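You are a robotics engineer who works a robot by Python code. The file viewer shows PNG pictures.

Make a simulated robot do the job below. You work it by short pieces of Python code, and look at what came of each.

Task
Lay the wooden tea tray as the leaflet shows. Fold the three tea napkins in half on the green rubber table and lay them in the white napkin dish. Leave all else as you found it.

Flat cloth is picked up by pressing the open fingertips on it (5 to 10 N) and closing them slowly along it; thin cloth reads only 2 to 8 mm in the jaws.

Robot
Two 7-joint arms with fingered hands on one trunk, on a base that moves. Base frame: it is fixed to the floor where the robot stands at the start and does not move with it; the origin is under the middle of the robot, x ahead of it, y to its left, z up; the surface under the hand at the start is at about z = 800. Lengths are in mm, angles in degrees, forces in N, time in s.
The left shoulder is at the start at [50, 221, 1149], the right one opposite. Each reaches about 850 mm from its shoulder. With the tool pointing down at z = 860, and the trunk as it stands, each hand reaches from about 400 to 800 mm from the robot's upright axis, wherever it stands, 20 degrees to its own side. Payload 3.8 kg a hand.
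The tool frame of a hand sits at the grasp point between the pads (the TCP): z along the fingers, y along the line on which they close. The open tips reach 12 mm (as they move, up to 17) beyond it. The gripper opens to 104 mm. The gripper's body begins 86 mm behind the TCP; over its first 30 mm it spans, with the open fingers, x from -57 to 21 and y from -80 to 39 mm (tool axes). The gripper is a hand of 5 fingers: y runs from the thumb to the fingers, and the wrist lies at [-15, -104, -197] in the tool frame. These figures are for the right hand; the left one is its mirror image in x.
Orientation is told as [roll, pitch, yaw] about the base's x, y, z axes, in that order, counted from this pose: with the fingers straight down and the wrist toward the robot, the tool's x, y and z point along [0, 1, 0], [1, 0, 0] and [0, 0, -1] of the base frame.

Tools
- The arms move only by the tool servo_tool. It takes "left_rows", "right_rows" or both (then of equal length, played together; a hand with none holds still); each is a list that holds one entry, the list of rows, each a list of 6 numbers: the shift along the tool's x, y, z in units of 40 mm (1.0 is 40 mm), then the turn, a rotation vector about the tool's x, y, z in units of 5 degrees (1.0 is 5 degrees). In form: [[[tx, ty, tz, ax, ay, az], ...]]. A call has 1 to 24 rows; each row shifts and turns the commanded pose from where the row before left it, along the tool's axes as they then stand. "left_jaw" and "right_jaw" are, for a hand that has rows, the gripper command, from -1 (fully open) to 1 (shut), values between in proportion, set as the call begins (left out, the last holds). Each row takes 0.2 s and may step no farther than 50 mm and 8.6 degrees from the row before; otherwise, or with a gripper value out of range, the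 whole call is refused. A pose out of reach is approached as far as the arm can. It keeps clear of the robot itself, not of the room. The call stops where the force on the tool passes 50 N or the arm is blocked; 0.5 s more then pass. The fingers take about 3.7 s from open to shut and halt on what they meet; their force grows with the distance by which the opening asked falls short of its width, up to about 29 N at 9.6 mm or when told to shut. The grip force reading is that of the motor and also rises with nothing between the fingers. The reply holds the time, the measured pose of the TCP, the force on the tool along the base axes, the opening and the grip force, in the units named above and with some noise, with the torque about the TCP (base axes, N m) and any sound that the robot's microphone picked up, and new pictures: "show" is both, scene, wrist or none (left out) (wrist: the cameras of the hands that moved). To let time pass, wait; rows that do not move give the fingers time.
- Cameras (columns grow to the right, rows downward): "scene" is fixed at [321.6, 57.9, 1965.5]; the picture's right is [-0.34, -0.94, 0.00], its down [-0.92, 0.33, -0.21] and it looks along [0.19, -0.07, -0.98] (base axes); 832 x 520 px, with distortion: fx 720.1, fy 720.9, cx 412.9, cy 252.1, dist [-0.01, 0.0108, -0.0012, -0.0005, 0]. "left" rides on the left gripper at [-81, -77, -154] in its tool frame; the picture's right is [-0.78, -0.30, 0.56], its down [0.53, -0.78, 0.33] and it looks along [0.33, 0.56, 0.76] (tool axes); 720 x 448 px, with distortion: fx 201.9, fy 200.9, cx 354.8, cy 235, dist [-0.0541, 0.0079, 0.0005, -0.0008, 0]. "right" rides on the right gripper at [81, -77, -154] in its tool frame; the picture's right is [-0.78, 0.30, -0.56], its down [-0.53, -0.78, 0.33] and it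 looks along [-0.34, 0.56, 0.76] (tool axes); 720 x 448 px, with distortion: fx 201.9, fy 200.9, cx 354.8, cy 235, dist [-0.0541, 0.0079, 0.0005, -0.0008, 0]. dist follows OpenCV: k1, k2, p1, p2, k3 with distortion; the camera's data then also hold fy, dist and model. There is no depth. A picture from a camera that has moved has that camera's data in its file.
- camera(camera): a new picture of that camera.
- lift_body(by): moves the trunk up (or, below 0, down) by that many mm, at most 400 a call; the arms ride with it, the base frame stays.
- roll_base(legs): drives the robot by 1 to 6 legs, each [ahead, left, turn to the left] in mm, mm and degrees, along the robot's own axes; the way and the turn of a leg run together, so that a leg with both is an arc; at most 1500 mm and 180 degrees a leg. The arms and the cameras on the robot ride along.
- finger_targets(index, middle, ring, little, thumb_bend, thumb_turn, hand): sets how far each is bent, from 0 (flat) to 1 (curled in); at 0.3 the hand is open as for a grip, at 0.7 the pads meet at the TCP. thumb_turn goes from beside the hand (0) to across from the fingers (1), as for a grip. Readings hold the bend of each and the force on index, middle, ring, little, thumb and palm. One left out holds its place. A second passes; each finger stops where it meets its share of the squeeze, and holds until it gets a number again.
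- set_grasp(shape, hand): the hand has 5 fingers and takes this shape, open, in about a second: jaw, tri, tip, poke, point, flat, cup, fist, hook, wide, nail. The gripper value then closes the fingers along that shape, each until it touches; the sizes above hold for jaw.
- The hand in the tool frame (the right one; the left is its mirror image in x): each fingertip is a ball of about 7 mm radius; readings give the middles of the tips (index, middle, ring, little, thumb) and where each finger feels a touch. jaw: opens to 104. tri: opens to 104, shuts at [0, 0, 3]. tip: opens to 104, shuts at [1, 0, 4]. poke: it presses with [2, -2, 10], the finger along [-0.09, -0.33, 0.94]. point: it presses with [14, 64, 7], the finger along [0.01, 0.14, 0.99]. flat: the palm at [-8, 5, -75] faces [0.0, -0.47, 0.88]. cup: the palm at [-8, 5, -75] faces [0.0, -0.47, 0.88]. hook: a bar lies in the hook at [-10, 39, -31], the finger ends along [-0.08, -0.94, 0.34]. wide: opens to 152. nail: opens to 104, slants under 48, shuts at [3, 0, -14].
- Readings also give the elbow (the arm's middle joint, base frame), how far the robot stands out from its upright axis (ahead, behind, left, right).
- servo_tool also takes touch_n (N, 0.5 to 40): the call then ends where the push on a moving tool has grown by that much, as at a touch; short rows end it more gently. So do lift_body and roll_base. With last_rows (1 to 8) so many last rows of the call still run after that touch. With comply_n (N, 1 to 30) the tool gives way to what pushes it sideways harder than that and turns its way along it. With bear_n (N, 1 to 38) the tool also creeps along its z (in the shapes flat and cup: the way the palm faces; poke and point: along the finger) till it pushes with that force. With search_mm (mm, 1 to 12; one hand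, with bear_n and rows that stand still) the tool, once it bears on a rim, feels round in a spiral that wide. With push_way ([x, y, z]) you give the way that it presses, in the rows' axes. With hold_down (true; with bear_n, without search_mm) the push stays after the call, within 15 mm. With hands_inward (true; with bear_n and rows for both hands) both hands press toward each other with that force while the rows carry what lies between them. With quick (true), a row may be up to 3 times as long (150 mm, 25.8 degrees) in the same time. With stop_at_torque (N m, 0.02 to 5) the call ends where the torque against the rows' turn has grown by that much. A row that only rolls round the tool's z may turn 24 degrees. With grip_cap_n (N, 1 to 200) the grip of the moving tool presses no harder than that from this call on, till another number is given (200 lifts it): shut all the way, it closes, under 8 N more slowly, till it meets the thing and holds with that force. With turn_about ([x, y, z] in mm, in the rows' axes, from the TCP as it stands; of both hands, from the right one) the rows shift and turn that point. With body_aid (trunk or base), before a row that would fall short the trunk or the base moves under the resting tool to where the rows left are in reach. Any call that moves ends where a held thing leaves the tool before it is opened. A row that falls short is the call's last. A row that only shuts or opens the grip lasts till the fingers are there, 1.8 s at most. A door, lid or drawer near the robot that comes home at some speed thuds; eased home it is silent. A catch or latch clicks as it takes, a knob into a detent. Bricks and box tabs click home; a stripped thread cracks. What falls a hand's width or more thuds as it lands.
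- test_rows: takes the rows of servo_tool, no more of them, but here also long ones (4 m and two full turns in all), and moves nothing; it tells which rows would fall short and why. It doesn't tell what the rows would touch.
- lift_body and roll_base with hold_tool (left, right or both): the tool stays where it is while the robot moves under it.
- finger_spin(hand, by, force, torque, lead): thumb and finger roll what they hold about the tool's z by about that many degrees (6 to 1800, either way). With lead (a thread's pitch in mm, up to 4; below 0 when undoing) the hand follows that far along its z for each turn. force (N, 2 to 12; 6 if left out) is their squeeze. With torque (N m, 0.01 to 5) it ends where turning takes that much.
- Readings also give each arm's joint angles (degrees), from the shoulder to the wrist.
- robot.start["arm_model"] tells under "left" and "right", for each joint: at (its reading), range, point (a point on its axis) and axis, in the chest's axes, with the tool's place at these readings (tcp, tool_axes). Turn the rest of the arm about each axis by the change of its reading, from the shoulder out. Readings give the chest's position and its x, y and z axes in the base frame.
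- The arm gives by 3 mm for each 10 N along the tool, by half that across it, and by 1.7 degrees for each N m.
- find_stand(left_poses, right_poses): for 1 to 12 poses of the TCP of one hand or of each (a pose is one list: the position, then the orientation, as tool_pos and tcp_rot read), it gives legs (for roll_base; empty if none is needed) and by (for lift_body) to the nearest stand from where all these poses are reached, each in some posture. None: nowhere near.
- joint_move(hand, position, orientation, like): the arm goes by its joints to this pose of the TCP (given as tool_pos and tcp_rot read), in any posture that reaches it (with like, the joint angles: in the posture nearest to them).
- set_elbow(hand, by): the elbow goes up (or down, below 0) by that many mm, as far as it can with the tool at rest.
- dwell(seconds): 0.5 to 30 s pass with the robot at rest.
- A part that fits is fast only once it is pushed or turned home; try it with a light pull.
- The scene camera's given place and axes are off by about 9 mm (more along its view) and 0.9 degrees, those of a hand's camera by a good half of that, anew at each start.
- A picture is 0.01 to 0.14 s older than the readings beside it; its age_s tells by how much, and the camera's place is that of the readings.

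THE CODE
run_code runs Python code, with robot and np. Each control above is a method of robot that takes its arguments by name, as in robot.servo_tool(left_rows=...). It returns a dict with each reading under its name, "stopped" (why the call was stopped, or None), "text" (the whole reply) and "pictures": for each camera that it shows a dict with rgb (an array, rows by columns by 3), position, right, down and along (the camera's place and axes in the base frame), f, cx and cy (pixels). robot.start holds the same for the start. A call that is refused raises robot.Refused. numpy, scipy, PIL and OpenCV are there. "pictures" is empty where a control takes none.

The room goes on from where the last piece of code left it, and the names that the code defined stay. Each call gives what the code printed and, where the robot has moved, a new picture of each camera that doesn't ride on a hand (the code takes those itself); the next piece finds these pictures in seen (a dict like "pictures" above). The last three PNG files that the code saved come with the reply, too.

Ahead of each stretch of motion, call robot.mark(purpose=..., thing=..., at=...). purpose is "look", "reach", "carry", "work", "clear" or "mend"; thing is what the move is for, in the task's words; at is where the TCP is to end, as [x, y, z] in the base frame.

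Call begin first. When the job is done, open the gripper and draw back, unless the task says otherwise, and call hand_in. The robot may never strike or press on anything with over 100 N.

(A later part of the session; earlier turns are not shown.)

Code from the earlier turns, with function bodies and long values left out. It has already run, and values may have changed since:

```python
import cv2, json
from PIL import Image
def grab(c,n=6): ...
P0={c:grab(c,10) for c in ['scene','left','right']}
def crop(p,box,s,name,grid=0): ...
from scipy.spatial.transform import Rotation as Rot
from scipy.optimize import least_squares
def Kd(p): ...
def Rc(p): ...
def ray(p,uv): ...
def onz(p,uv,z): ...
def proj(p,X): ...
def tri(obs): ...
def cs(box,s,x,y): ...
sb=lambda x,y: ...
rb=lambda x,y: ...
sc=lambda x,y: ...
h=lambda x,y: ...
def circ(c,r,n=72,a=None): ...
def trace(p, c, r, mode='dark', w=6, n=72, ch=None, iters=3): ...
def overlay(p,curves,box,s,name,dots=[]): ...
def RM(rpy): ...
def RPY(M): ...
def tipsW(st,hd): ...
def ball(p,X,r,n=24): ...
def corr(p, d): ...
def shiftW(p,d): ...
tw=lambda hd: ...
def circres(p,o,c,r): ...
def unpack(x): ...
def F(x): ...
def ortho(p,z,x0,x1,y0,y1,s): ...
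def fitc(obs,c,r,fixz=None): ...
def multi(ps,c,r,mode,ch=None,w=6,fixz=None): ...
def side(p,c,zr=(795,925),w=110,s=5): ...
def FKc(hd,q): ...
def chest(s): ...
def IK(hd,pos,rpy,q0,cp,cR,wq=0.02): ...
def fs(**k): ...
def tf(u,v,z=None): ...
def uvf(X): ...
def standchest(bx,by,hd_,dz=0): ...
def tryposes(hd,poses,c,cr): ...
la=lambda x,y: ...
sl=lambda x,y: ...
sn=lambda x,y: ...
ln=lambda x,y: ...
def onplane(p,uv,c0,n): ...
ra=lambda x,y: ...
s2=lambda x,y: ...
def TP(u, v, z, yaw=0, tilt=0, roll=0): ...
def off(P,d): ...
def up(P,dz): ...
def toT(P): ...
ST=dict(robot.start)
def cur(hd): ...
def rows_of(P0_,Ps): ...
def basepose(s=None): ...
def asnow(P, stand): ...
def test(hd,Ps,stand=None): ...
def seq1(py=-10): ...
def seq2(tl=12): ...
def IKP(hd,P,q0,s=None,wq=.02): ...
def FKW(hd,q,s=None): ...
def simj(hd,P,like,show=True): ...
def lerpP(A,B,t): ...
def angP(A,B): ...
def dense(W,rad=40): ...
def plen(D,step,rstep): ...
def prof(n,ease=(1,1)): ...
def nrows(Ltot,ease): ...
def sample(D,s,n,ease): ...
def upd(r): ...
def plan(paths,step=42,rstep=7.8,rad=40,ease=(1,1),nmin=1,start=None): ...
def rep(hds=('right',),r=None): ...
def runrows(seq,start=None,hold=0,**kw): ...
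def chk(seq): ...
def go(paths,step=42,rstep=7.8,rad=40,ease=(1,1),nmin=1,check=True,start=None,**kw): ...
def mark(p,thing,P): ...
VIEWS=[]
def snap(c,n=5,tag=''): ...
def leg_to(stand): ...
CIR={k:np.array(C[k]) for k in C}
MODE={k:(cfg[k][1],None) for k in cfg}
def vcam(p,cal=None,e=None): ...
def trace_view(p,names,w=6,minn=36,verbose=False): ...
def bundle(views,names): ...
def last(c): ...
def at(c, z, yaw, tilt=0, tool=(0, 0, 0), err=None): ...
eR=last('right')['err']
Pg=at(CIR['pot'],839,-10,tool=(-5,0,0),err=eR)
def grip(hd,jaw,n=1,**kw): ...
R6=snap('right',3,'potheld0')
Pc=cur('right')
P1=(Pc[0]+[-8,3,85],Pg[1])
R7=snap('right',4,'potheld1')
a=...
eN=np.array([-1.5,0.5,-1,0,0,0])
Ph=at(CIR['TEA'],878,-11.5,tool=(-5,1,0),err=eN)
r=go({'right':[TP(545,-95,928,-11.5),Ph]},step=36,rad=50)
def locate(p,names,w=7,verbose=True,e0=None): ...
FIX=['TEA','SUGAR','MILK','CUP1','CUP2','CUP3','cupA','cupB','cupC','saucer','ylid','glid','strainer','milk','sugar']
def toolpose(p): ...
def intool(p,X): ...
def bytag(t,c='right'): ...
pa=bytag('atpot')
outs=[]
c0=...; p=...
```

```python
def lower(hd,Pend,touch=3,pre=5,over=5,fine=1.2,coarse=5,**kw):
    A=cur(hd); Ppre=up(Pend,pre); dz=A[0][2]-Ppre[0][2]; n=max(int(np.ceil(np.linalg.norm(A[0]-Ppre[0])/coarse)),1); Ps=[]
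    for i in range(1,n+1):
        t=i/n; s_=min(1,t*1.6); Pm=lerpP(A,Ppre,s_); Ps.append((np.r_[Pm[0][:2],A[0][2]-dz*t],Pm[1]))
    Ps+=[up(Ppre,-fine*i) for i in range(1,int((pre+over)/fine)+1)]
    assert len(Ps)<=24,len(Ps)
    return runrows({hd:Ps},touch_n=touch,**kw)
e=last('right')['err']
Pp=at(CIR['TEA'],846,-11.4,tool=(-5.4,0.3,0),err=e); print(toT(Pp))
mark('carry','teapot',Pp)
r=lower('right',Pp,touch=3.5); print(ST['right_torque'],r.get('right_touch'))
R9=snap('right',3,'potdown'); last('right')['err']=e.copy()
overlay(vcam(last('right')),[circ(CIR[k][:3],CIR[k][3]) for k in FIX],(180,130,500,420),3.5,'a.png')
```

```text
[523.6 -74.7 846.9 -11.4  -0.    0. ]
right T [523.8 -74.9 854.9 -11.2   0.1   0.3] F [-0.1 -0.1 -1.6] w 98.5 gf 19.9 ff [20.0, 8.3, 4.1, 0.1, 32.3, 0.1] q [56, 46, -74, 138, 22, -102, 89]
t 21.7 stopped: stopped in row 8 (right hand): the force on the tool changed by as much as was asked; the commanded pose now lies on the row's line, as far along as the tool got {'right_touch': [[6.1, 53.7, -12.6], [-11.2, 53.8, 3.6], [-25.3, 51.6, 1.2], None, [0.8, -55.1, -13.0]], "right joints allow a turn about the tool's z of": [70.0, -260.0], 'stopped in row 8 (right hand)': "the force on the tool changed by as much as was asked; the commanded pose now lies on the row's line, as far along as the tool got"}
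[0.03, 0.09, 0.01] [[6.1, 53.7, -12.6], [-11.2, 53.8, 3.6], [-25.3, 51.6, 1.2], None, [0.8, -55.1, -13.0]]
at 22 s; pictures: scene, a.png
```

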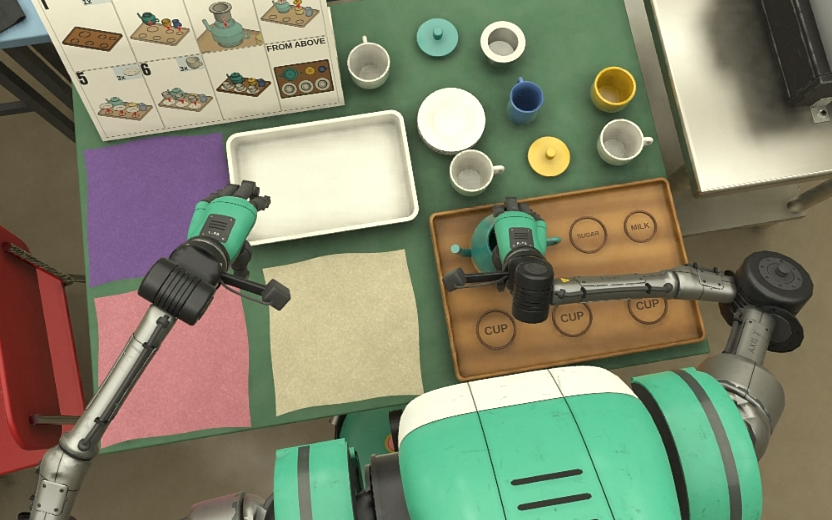

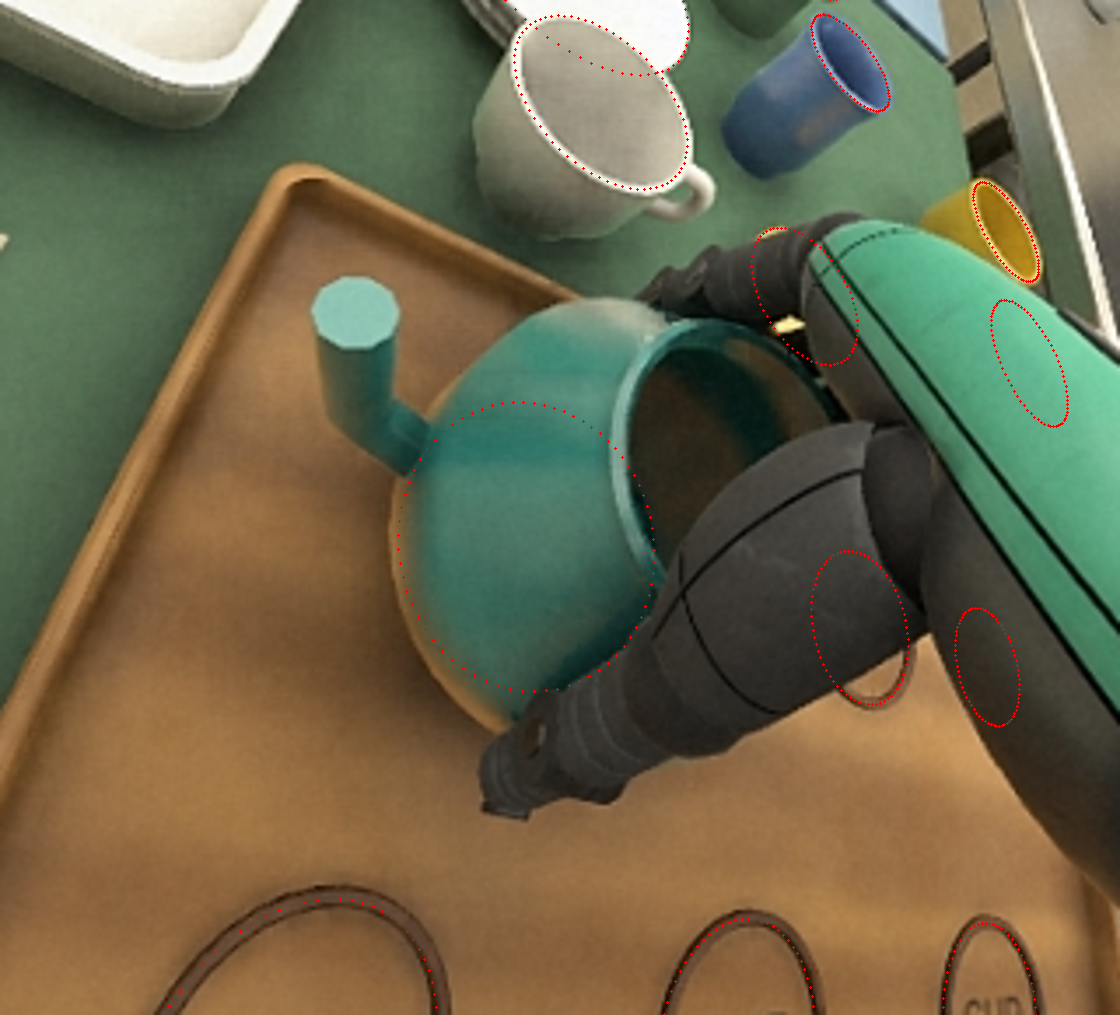

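```python
L9=snap('left',8,'potdown'); pl=last('left'); pl['err']=bytag('stand1','left')['err'].copy()
locate(pl,['CUP1','cupA','cupC','saucer','strainer','milk','glid'],w=4,e0=pl['err'])
overlay(vcam(pl),[circ(CIR['TEA'][:3],CIR['TEA'][3],36)],(520,0,720,190),6,'a.png')
Image.fromarray(side(vcam(pl),CIR['TEA'],zr=(740,930),w=100,s=6)).save('b.png')
print(vcam(pl)['position'],uvf(vcam(pl)['position']))
print('table',tri([(vcam(P0['left']),h(786,511)),(vcam(P0['right']),h(297,43))]),tri([(vcam(P0['right']),h(566,735)),(vcam(P0['scene']),sc(1318,727))]))
print('TEA text',tri([(vcam(P0['left']),h(975,476)),(vcam(P0['right']),h(428,206))]))
```

```text
err [2.28, -1.02, 2.62, 0.08, -0.1, -0.03] {'cupA': (65, 0.22), 'cupC': (71, 0.23), 'saucer': (70, 0.2), 'strainer': (63, 0.16), 'milk': (59, 0.25), 'glid': (66, 0.14)}
[ 491.9  152.2 1164.7] [457.6 236.1]
table (array([555. , -20.8, 804.4]), [array([-0. ,  0.1]), array([0.1, 0. ])]) (array([ 228.4, -437. ,  797.7]), [array([-0.,  0.]), array([-0., -0.])])
TEA text (array([ 492.9, -170.3,  813.3]), [array([-0.1,  1.1]), array([ 1.2, -0.2])])
at 22 s; pictures: a.png, b.png
```

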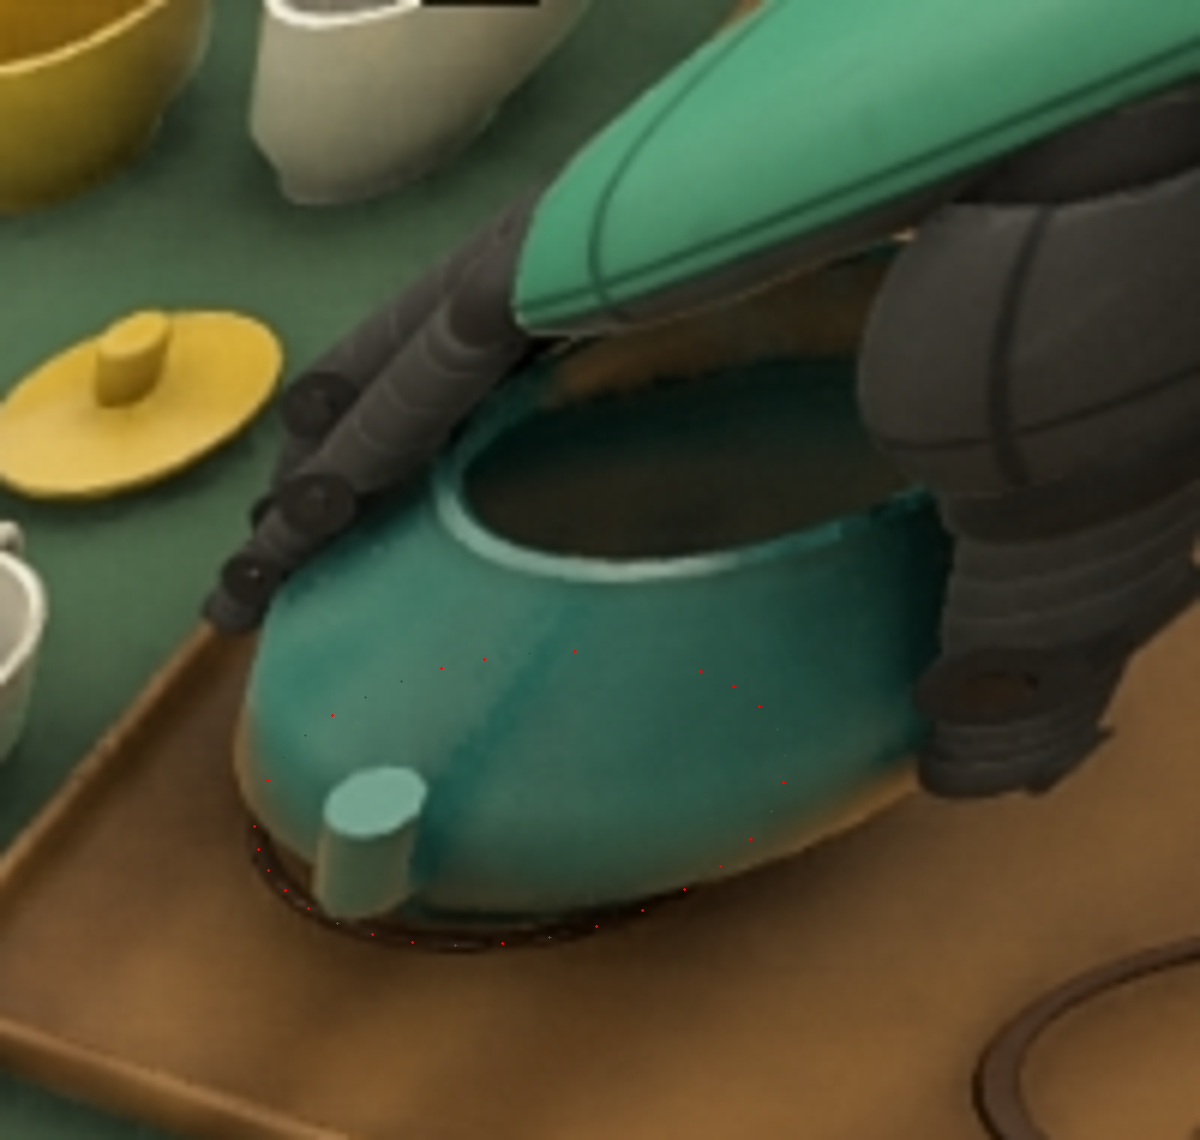

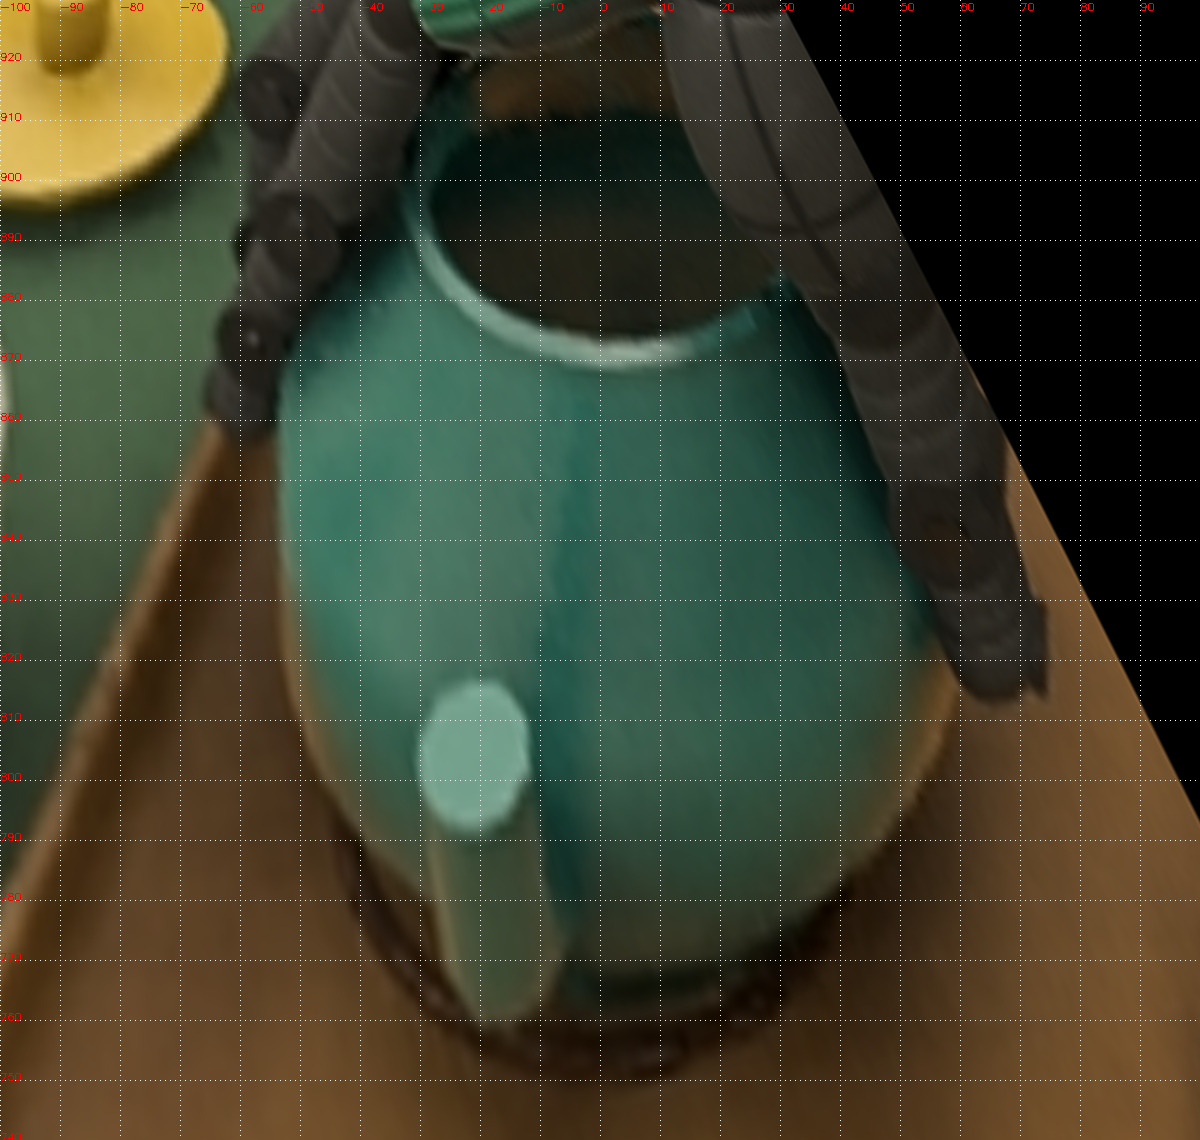

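```python
q=vcam(pl); q2=dict(q); q2['rgb']=(255*(q['rgb']/255.)**0.5).astype(np.uint8)
c=CIR['TEA']
im=ortho(q2,810,c[0]-70,c[0]+70,c[1]-50,c[1]+90,8)
def px(X,x1,y1,s): return (int((y1-X[1])*s),int((x1-X[0])*s))
for X in circ(c[:3],c[3]): cv2.circle(im,px(X,c[0]+70,c[1]+90,8),1,(255,0,0),-1)
Image.fromarray(im).save('a.png')
pr=bytag('potdown'); locate(pr,['cupA','milk','CUP2','CUP3','CUP1','saucer','cupC','glid'],e0=pr['err'],w=4)
X=toolpose(pr)[0]+toolpose(pr)[1]@[-5.4,0,-48.4]; print('pred rim',X,'ring',c)
obs=[]
for p in (pr,pl):
    o,c1,r1=trace(vcam(p),X,31.5,'rise',w=5,n=120); obs.append((vcam(p),o)); print(len(o),c1,r1)
print(fitc(obs,X,31.5))
overlay(vcam(pl),[circ(X,31.5)],(560,30,720,130),6,'b.png',[obs[1][1]])
```

```text
err [-4.61, 0.52, -0.67, 0.03, -0.16, 0.37] {'cupA': (51, 0.33), 'milk': (60, 0.36), 'CUP2': (46, 0.37), 'CUP3': (55, 0.19), 'CUP1': (37, 0.79), 'saucer': (60, 0.25), 'cupC': (53, 0.27), 'glid': (64, 0.31)}
pred rim [ 495.7 -170.4  902.6] ring [ 497.1 -169.9  808.9   43.9]
72 [ 495.4 -170.1  902.6] 32.032708968166155
75 [ 495.2 -167.1  902.6] 29.950293087092035
(array([ 495.4, -169.1,  902.1,   31.1]), np.float64(1.5559492102098085))
at 22 s; pictures: a.png, b.png
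```

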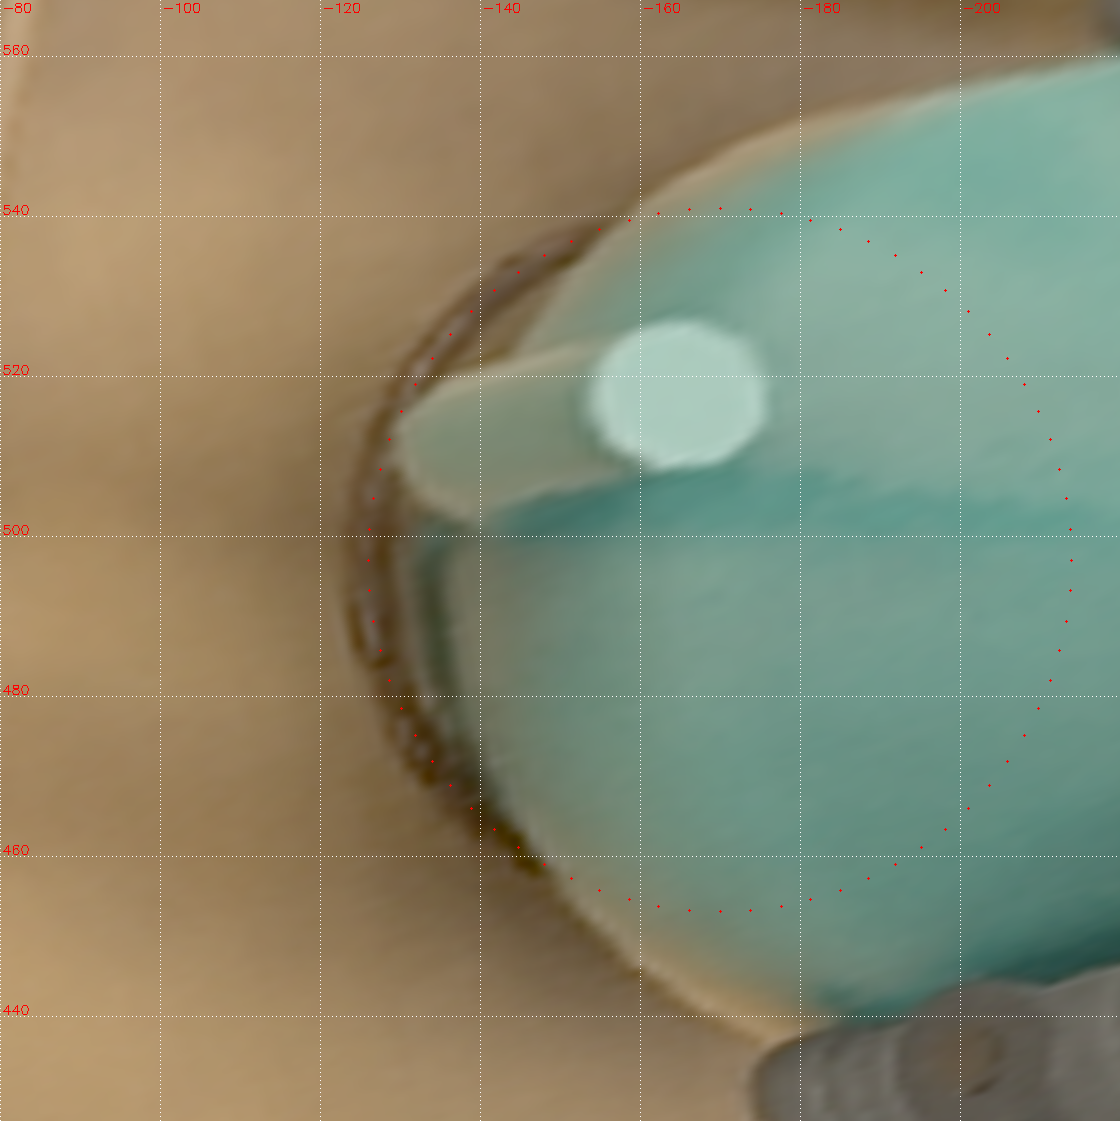

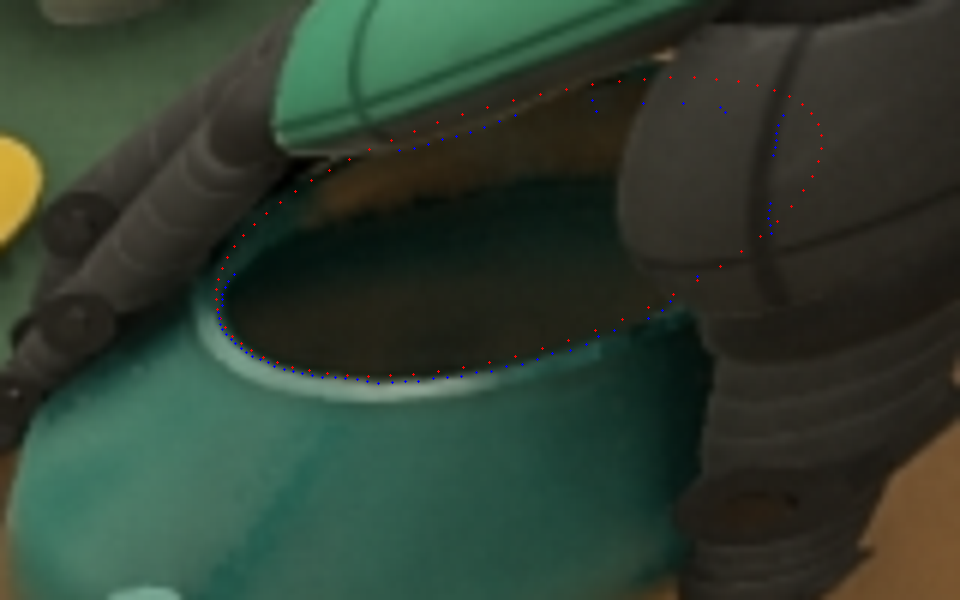

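```python
A=cur('right')
Ps=[(A[0]+[1.2,0,.3],A[1]),(A[0]+[2.4,-.1,.3],A[1]),(A[0]+[3.2,-.2,0],A[1])]; Ps+=[up(Ps[-1],-1.0*i) for i in range(1,11)]
mark('carry','teapot',up(Ps[2],-5))
r=runrows({'right':Ps},touch_n=4); print(ST['right_torque'],r.get('right_touch'))
L9=snap('left',8,'potdown2'); pl2=last('left'); pl2['err']=pl['err'].copy()
q2=vcam(pl2); q2['rgb']=(255*(q2['rgb']/255.)**0.5).astype(np.uint8)
im=ortho(q2,810,c[0]-70,c[0]+70,c[1]-50,c[1]+90,6)
for X in circ(c[:3],c[3]): cv2.circle(im,px(X,c[0]+70,c[1]+90,6),1,(255,0,0),-1)
Image.fromarray(im).save('a.png')
```

```text
right T [527.2 -74.3 851.  -11.3   0.2   0.2] F [ 0.3  0.5 -1.2] w 107.6 gf 19.4 ff [18.4, 7.9, 4.1, 0.1, 30.0, 0.0] q [56, 46, -74, 137, 22, -101, 89]
t 24.3 stopped: stopped in row 11 (right hand): the force on the tool changed by as much as was asked; the commanded pose now lies on the row's line, as far along as the tool got {'right_touch': [[6.4, 52.7, -14.0], [-10.9, 53.2, 3.5], [-25.1, 52.3, 0.6], None, [1.1, -55.1, -14.1]], "right joints allow a turn about the tool's z of": [70.0, -260.0], 'stopped in row 11 (right hand)': "the force on the tool changed by as much as was asked; the commanded pose now lies on the row's line, as far along as the tool got"}
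[-0.01, 0.01, 0.01] [[6.4, 52.7, -14.0], [-10.9, 53.2, 3.5], [-25.1, 52.3, 0.6], None, [1.1, -55.1, -14.1]]
at 24 s; pictures: scene, a.png
```

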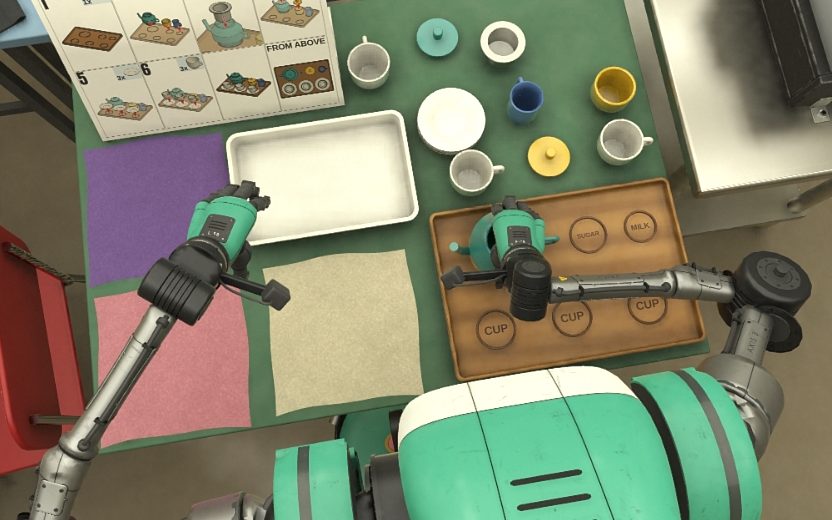

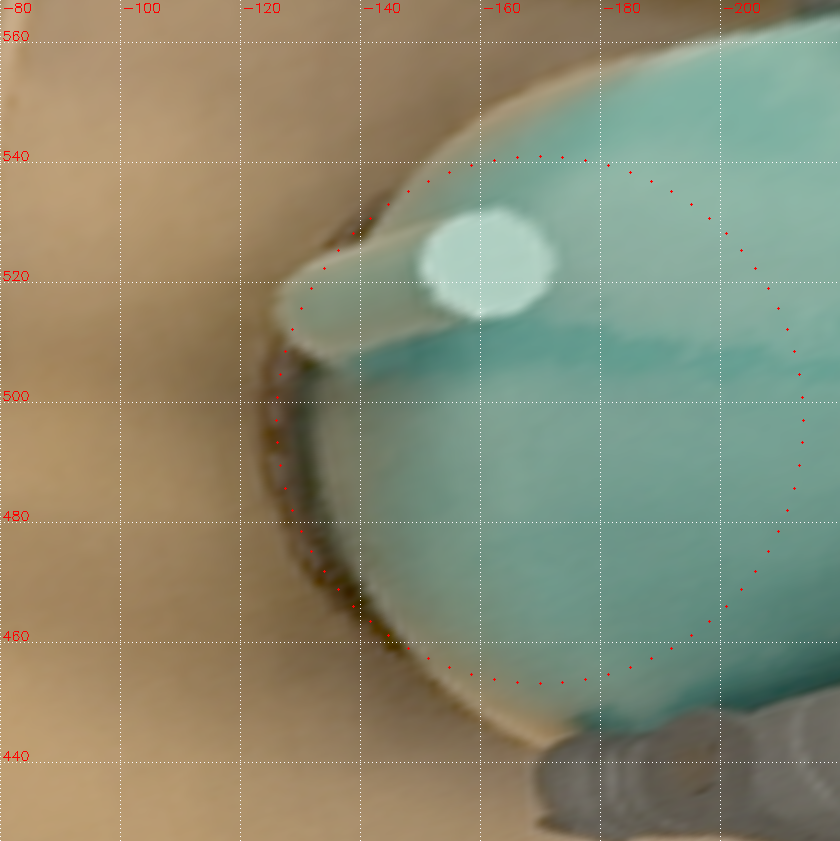

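```python
A=cur('right')
mark('clear','teapot',up(A,75))
r=grip('right',-0.75)
eS=np.array([-1.,2,-2.5,0,0,0])
Ph=at(CIR['sugar'],900,35,tool=(-2,0,0),err=eS)
mark('reach','sugar bowl',Ph)
r=go({'right':[up(A,80),lerpP(up(A,95),up(Ph,35),.7),Ph]},step=42,rad=30)
r=upd(robot.set_grasp(shape='tri',hand='right')); rep(); print(ST['right_fingertips'])
R10=snap('right',5,'oversugar'); S10=snap('scene',5,'oversugar'); L10=snap('left',5,'oversugar'); last('left')['err']=pl['err'].copy()
p=last('right'); FIX=['SUGAR','MILK','CUP1','CUP2','CUP3','cupA','cupB','cupC','saucer','ylid','glid','strainer','milk','sugar']
e=locate(p,FIX,e0=eS)
overlay(vcam(p),[circ(CIR[k][:3],CIR[k][3]) for k in FIX],(0,0,720,448),2.2,'a.png',list(p['ob'].values()))
obs=[]; X=np.array([497.5,-169.5,897.5])
for q in (last('scene'),last('left')):
    o,c1,r1=trace(vcam(q),X,34,'bright',w=4,n=90); obs.append((vcam(q),o)); print(len(o),c1,r1)
print(fitc(obs,X,34))
```

```text
right T [526.5 -74.8 851.  -11.3   0.2   0.3] F [ 0.1 -0.1  0. ] w 132.2 gf 0.0 ff [0.0, 0.0, 0.1, 0.0, 0.1, 0.0] q [56, 46, -74, 138, 22, -101, 89]
t 25.6 stopped: None {'left_mean force': [0.37, 0.01, 0.24], 'right_mean force': [0.5, 0.14, -0.22], "right joints allow a turn about the tool's z of": [70.0, -260.0]}
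 tips [[6.9, 72.9, -5.8], [-11.1, 74.3, -4.8], [-28.3, 73.1, -9.3], [-42.6, 68.6, -28.4], [0.2, -74.2, -7.2]]
right T [ 762.4 -317.3  901.7   35.1   -0.     0. ] F [ 0.2 -0.3  0. ] w 132.4 gf 0.0 ff [0.0, 0.0, 0.0, 0.0, 0.0, 0.0] q [66, 55, -49, 74, 85, -64, -26]
t 28.5 stopped: None {"right joints allow a turn about the tool's z of": [160.0, -50.0]}
right T [ 762.6 -317.6  902.    35.1   -0.    -0.1] F [ 0.3 -0.1  0.1] w 96.9 gf 0.1 ff [0.0, 0.0, 0.0, 0.0, 0.0, 0.0] q [66, 55, -49, 74, 85, -64, -26]
[[9.2, 58.4, 2.4], [-9.8, 59.4, 2.6], [-26.0, -7.4, -48.1], [-37.4, -8.0, -55.1], [0.8, -60.1, 1.0]]
err [0.25, 4.31, -3.03, 0.41, -0.25, 0.36] {'cupA': (72, 0.44), 'cupB': (72, 0.27), 'cupC': (70, 0.33), 'saucer': (72, 0.2), 'ylid': (72, 0.38), 'glid': (57, 0.24), 'strainer': (72, 0.24), 'milk': (71, 0.31), 'sugar': (72, 0.24)}
82 [ 499.2 -170.5  897.5] 34.4119677764617
90 [ 497.7 -171.6  897.5] 34.39895392412903
(array([ 498. , -170. ,  899. ,   34.3]), np.float64(0.39943659526162095))
at 30 s; pictures: scene, a.png
```

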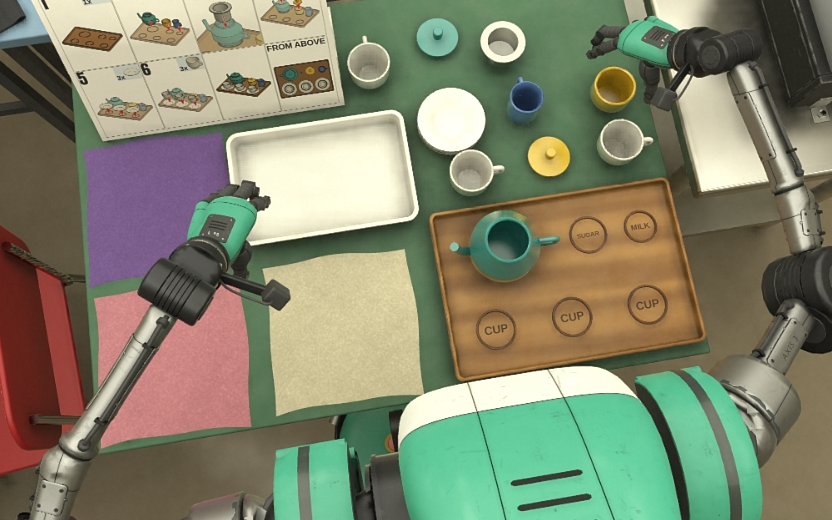

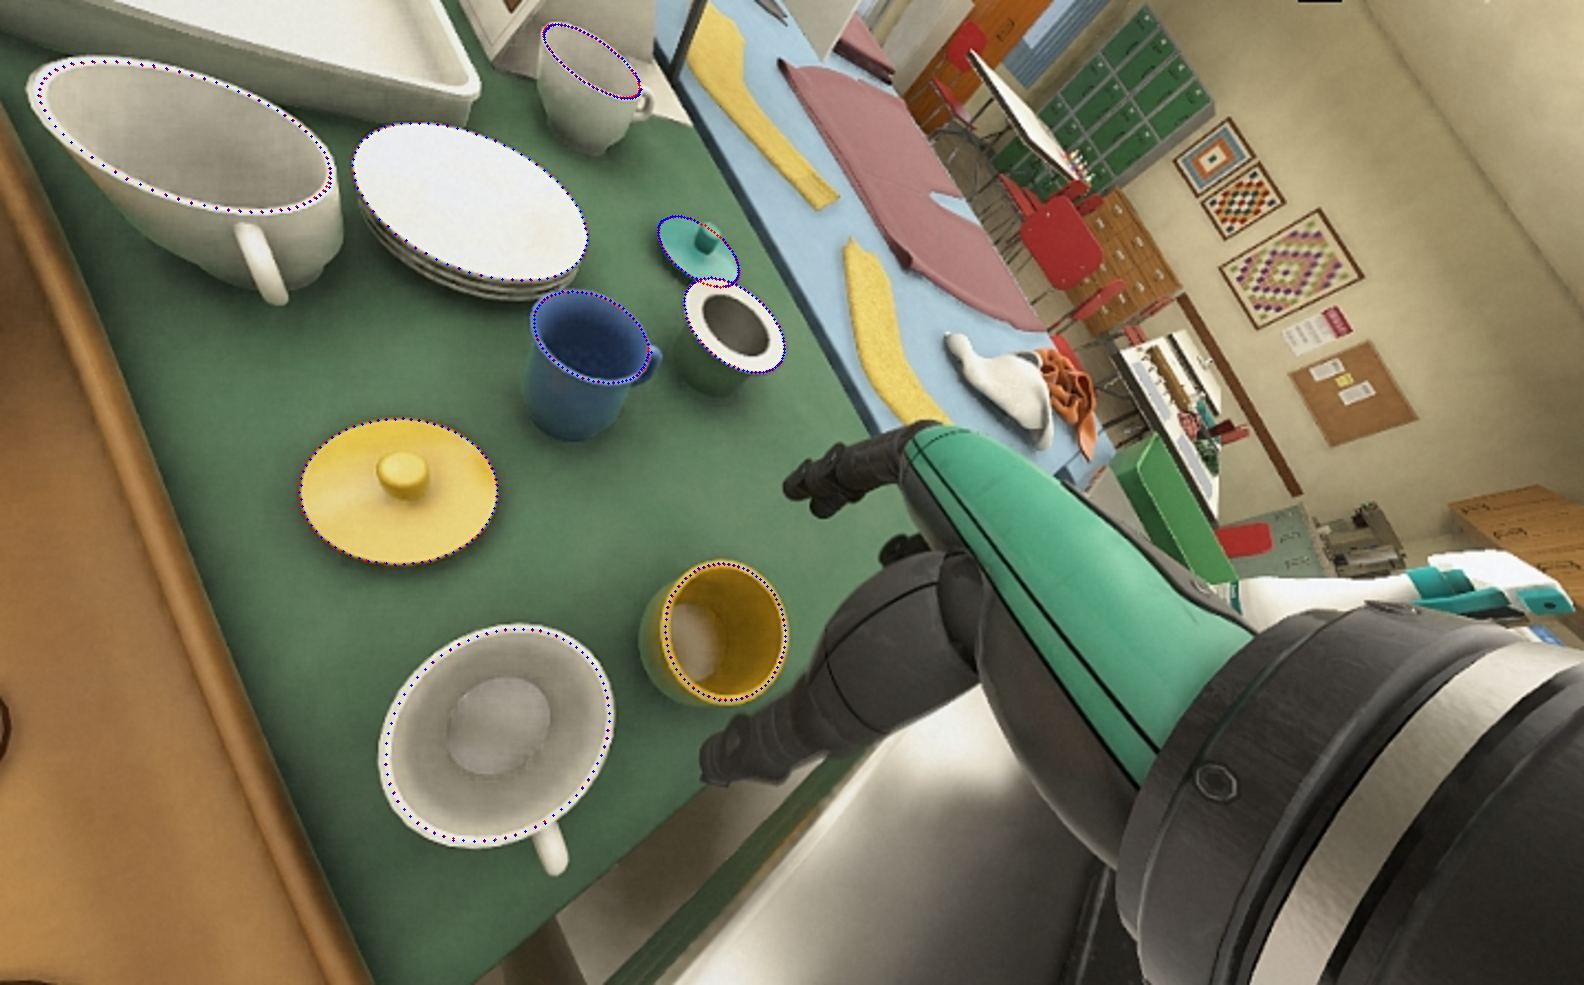

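```python
CIR['pot']=np.array([498,-170,899,34.3])
def told(p,X):   # true point -> told frame at this view's posture
    e=p['err']; t=np.array(p['st'][p['cam']+'_tool_pos']); Re=Rot.from_rotvec(np.radians(e[3:6])).as_matrix()
    return t+Re.T@(np.array(X[:3],float)-e[:3]-t)
def jw(w,full=104): return 1-2*w/full
p=last('right')
Pg=at(told(p,CIR['sugar']),told(p,CIR['sugar'])[2]-14,35); print(toT(Pg))
mark('reach','sugar bowl',Pg)
r=go({'right':[Pg]},step=24,right_jaw=jw(88)); print(ST['right_fingertips'])
snap('right',3,'atsugar'); last('right')['err']=p['err'].copy()
r=grip('right',1,n=2,grip_cap_n=10); print(r.get('right_touch'))
snap('right',3,'sugarheld'); last('right')['err']=p['err'].copy()
def held(p,k,ctool,r=None,mode=None,w=4,show=None):
    P=toolpose(p); X=P[0]+P[1]@np.array(ctool,float); r=r or CIR[k][3]
    o,c1,r1=trace(vcam(p),X,r,mode or MODE[k][0],w=w,n=90,ch=MODE[k][1])
    q,_=least_squares(lambda q:circres(vcam(p),o,q,r),c1,loss='soft_l1',f_scale=.4).x,0
    print(p['tag'],'n',len(o),'fixz',intool(p,c1),round(r1,1),'fixr',intool(p,q))
    if show: overlay(vcam(p),[circ(c1,r1)],show,4,'a.png',[o])
    return intool(p,c1)
held(bytag('atsugar'),'sugar',(0,0,-14)); held(bytag('sugarheld'),'sugar',(0,0,-14),show=(240,180,460,400))
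```

```text
[ 762.5 -322.3  841.1   35.    -0.     0. ]
right T [ 762.5 -322.1  840.4   35.1   -0.1    0.1] F [ 0.2 -0.2  0.1] w 88.1 gf 0.1 ff [0.1, 0.0, 0.0, 0.1, 0.1, 0.1] q [61, 54, -52, 70, 86, -57, -31]
t 31.8 stopped: None {"right joints allow a turn about the tool's z of": [150.0, -40.0]}
[[9.2, 51.6, 4.3], [-8.5, 51.1, 3.2], [-24.7, -6.8, -56.3], [-37.1, -8.5, -61.8], [1.0, -51.5, 3.2]]
right T [ 762.2 -322.2  840.7   35.1   -0.1    0.1] F [ 0.3 -0.2  0.1] w 63.8 gf 9.9 ff [4.4, 4.6, 0.0, 0.1, 8.8, 0.0] q [61, 54, -52, 70, 86, -57, -31]
t 34.0 stopped: None {'left_mean force': [0.35, -0.08, 0.18], 'right_mean force': [0.3, -0.03, 0.17], 'right_touch': [[8.1, 33.3, 4.3], [-7.9, 34.8, 4.1], None, None, [-0.2, -33.9, 3.4]], "right joints allow a turn about the tool's z of": [150.0, -40.0]}
 tips [[8.8, 39.1, 4.5], [-9.4, 39.7, 3.7], [-25.2, -7.1, -62.1], [-35.7, -7.4, -66.8], [-0.1, -39.1, 3.2]]
[[8.1, 33.3, 4.3], [-7.9, 34.8, 4.1], None, None, [-0.2, -33.9, 3.4]]
atsugar n 53 fixz [  0.3   0.4 -14. ] 32.6 fixr [ -0.1   0.8 -13.3]
sugarheld n 52 fixz [  0.8  -0.6 -14. ] 32.1 fixr [ -0.8   0.8 -11.2]
at 34 s; pictures: scene, a.png
```

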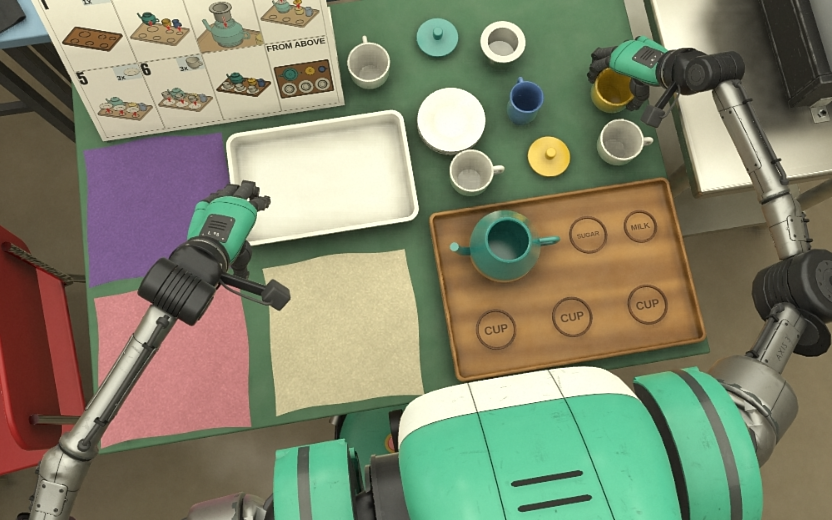

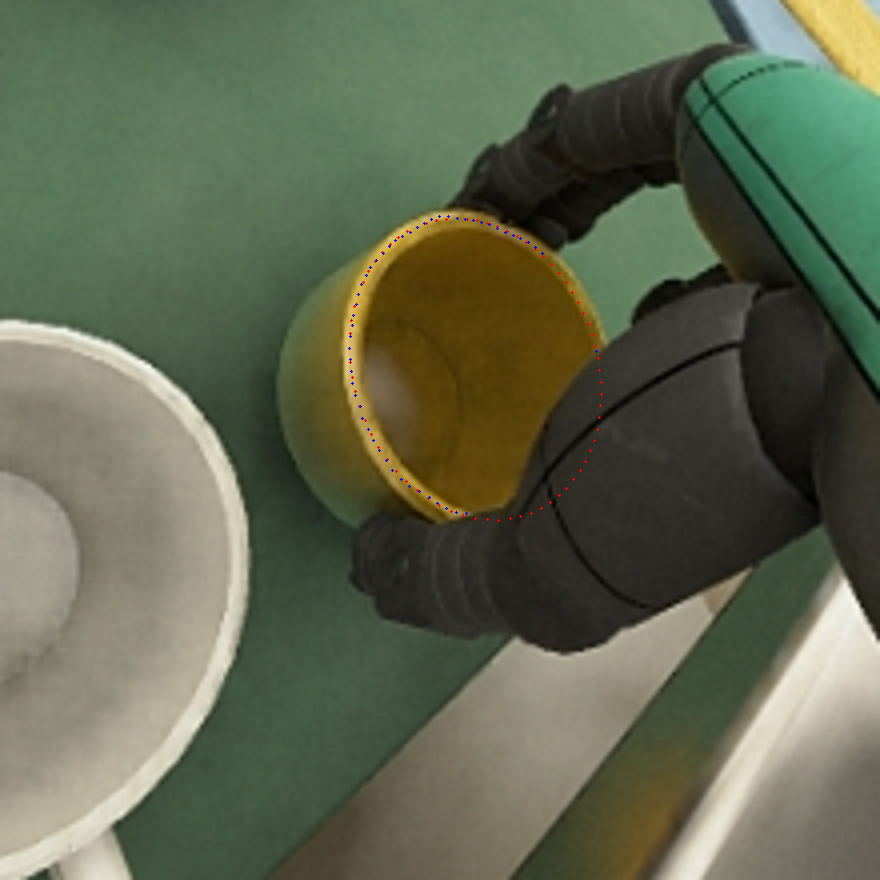

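```python
A=cur('right'); zpick=A[0][2]+p['err'][2]; print('true pick z',zpick)
eN=np.array([-4,2,-1.5,0,0,0])
Ph=at(CIR['SUGAR'],zpick+9+24,35,tool=(0,.5,0),err=eN)
mark('carry','sugar bowl',Ph)
r=go({'right':[up(A,76),TP(560,-243,914,35),Ph]},step=38,rad=[32,45]); print(ST['right_fingertips'],r.get('right_touch'))
snap('right',5,'sugarover'); p=last('right'); FIX.remove('sugar')
e=locate(p,FIX+['pot'],e0=eN)
ct=held(p,'sugar',(0,0,-13.5))
overlay(vcam(p),[circ(CIR[k][:3],CIR[k][3]) for k in FIX+['pot']],(0,0,720,448),2.2,'a.png',list(p['ob'].values()))
```

```text
true pick z 837.6745094066939
right T [ 528.4 -230.3  872.5   34.7    0.1    0.3] F [ 0.3 -0.2 -1.1] w 63.7 gf 10.2 ff [4.4, 4.7, 0.0, 0.1, 8.7, 0.0] q [42, 97, -53, 136, 72, -36, 13]
t 36.6 stopped: None {'right_touch': [[8.1, 34.2, 3.4], [-8.1, 34.9, 3.9], None, None, [-1.2, -34.3, 2.9]], "right joints allow a turn about the tool's z of": [30.0, -200.0]}
[[8.8, 39.1, 4.5], [-9.4, 39.7, 3.7], [-24.5, -4.1, -65.5], [-36.5, -5.8, -69.7], [-0.1, -39.1, 3.2]] [[8.1, 34.2, 3.4], [-8.1, 34.9, 3.9], None, None, [-1.2, -34.3, 2.9]]
err [-2.38, 2.04, -0.44, 0.47, -0.03, 0.1] {'SUGAR': (34, 0.88), 'MILK': (50, 0.78), 'CUP1': (67, 1.01), 'CUP2': (69, 1.43), 'cupA': (50, 0.26), 'cupC': (61, 0.23), 'saucer': (57, 0.2), 'ylid': (42, 0.36), 'glid': (61, 0.2), 'strainer': (42, 0.25), 'milk': (49, 0.48), 'pot': (66, 0.39)}
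sugarover n 54 fixz [  0.9   0.1 -13.5] 32.2 fixr [ -0.5   1.5 -10.8]
at 37 s; pictures: scene, a.png
```

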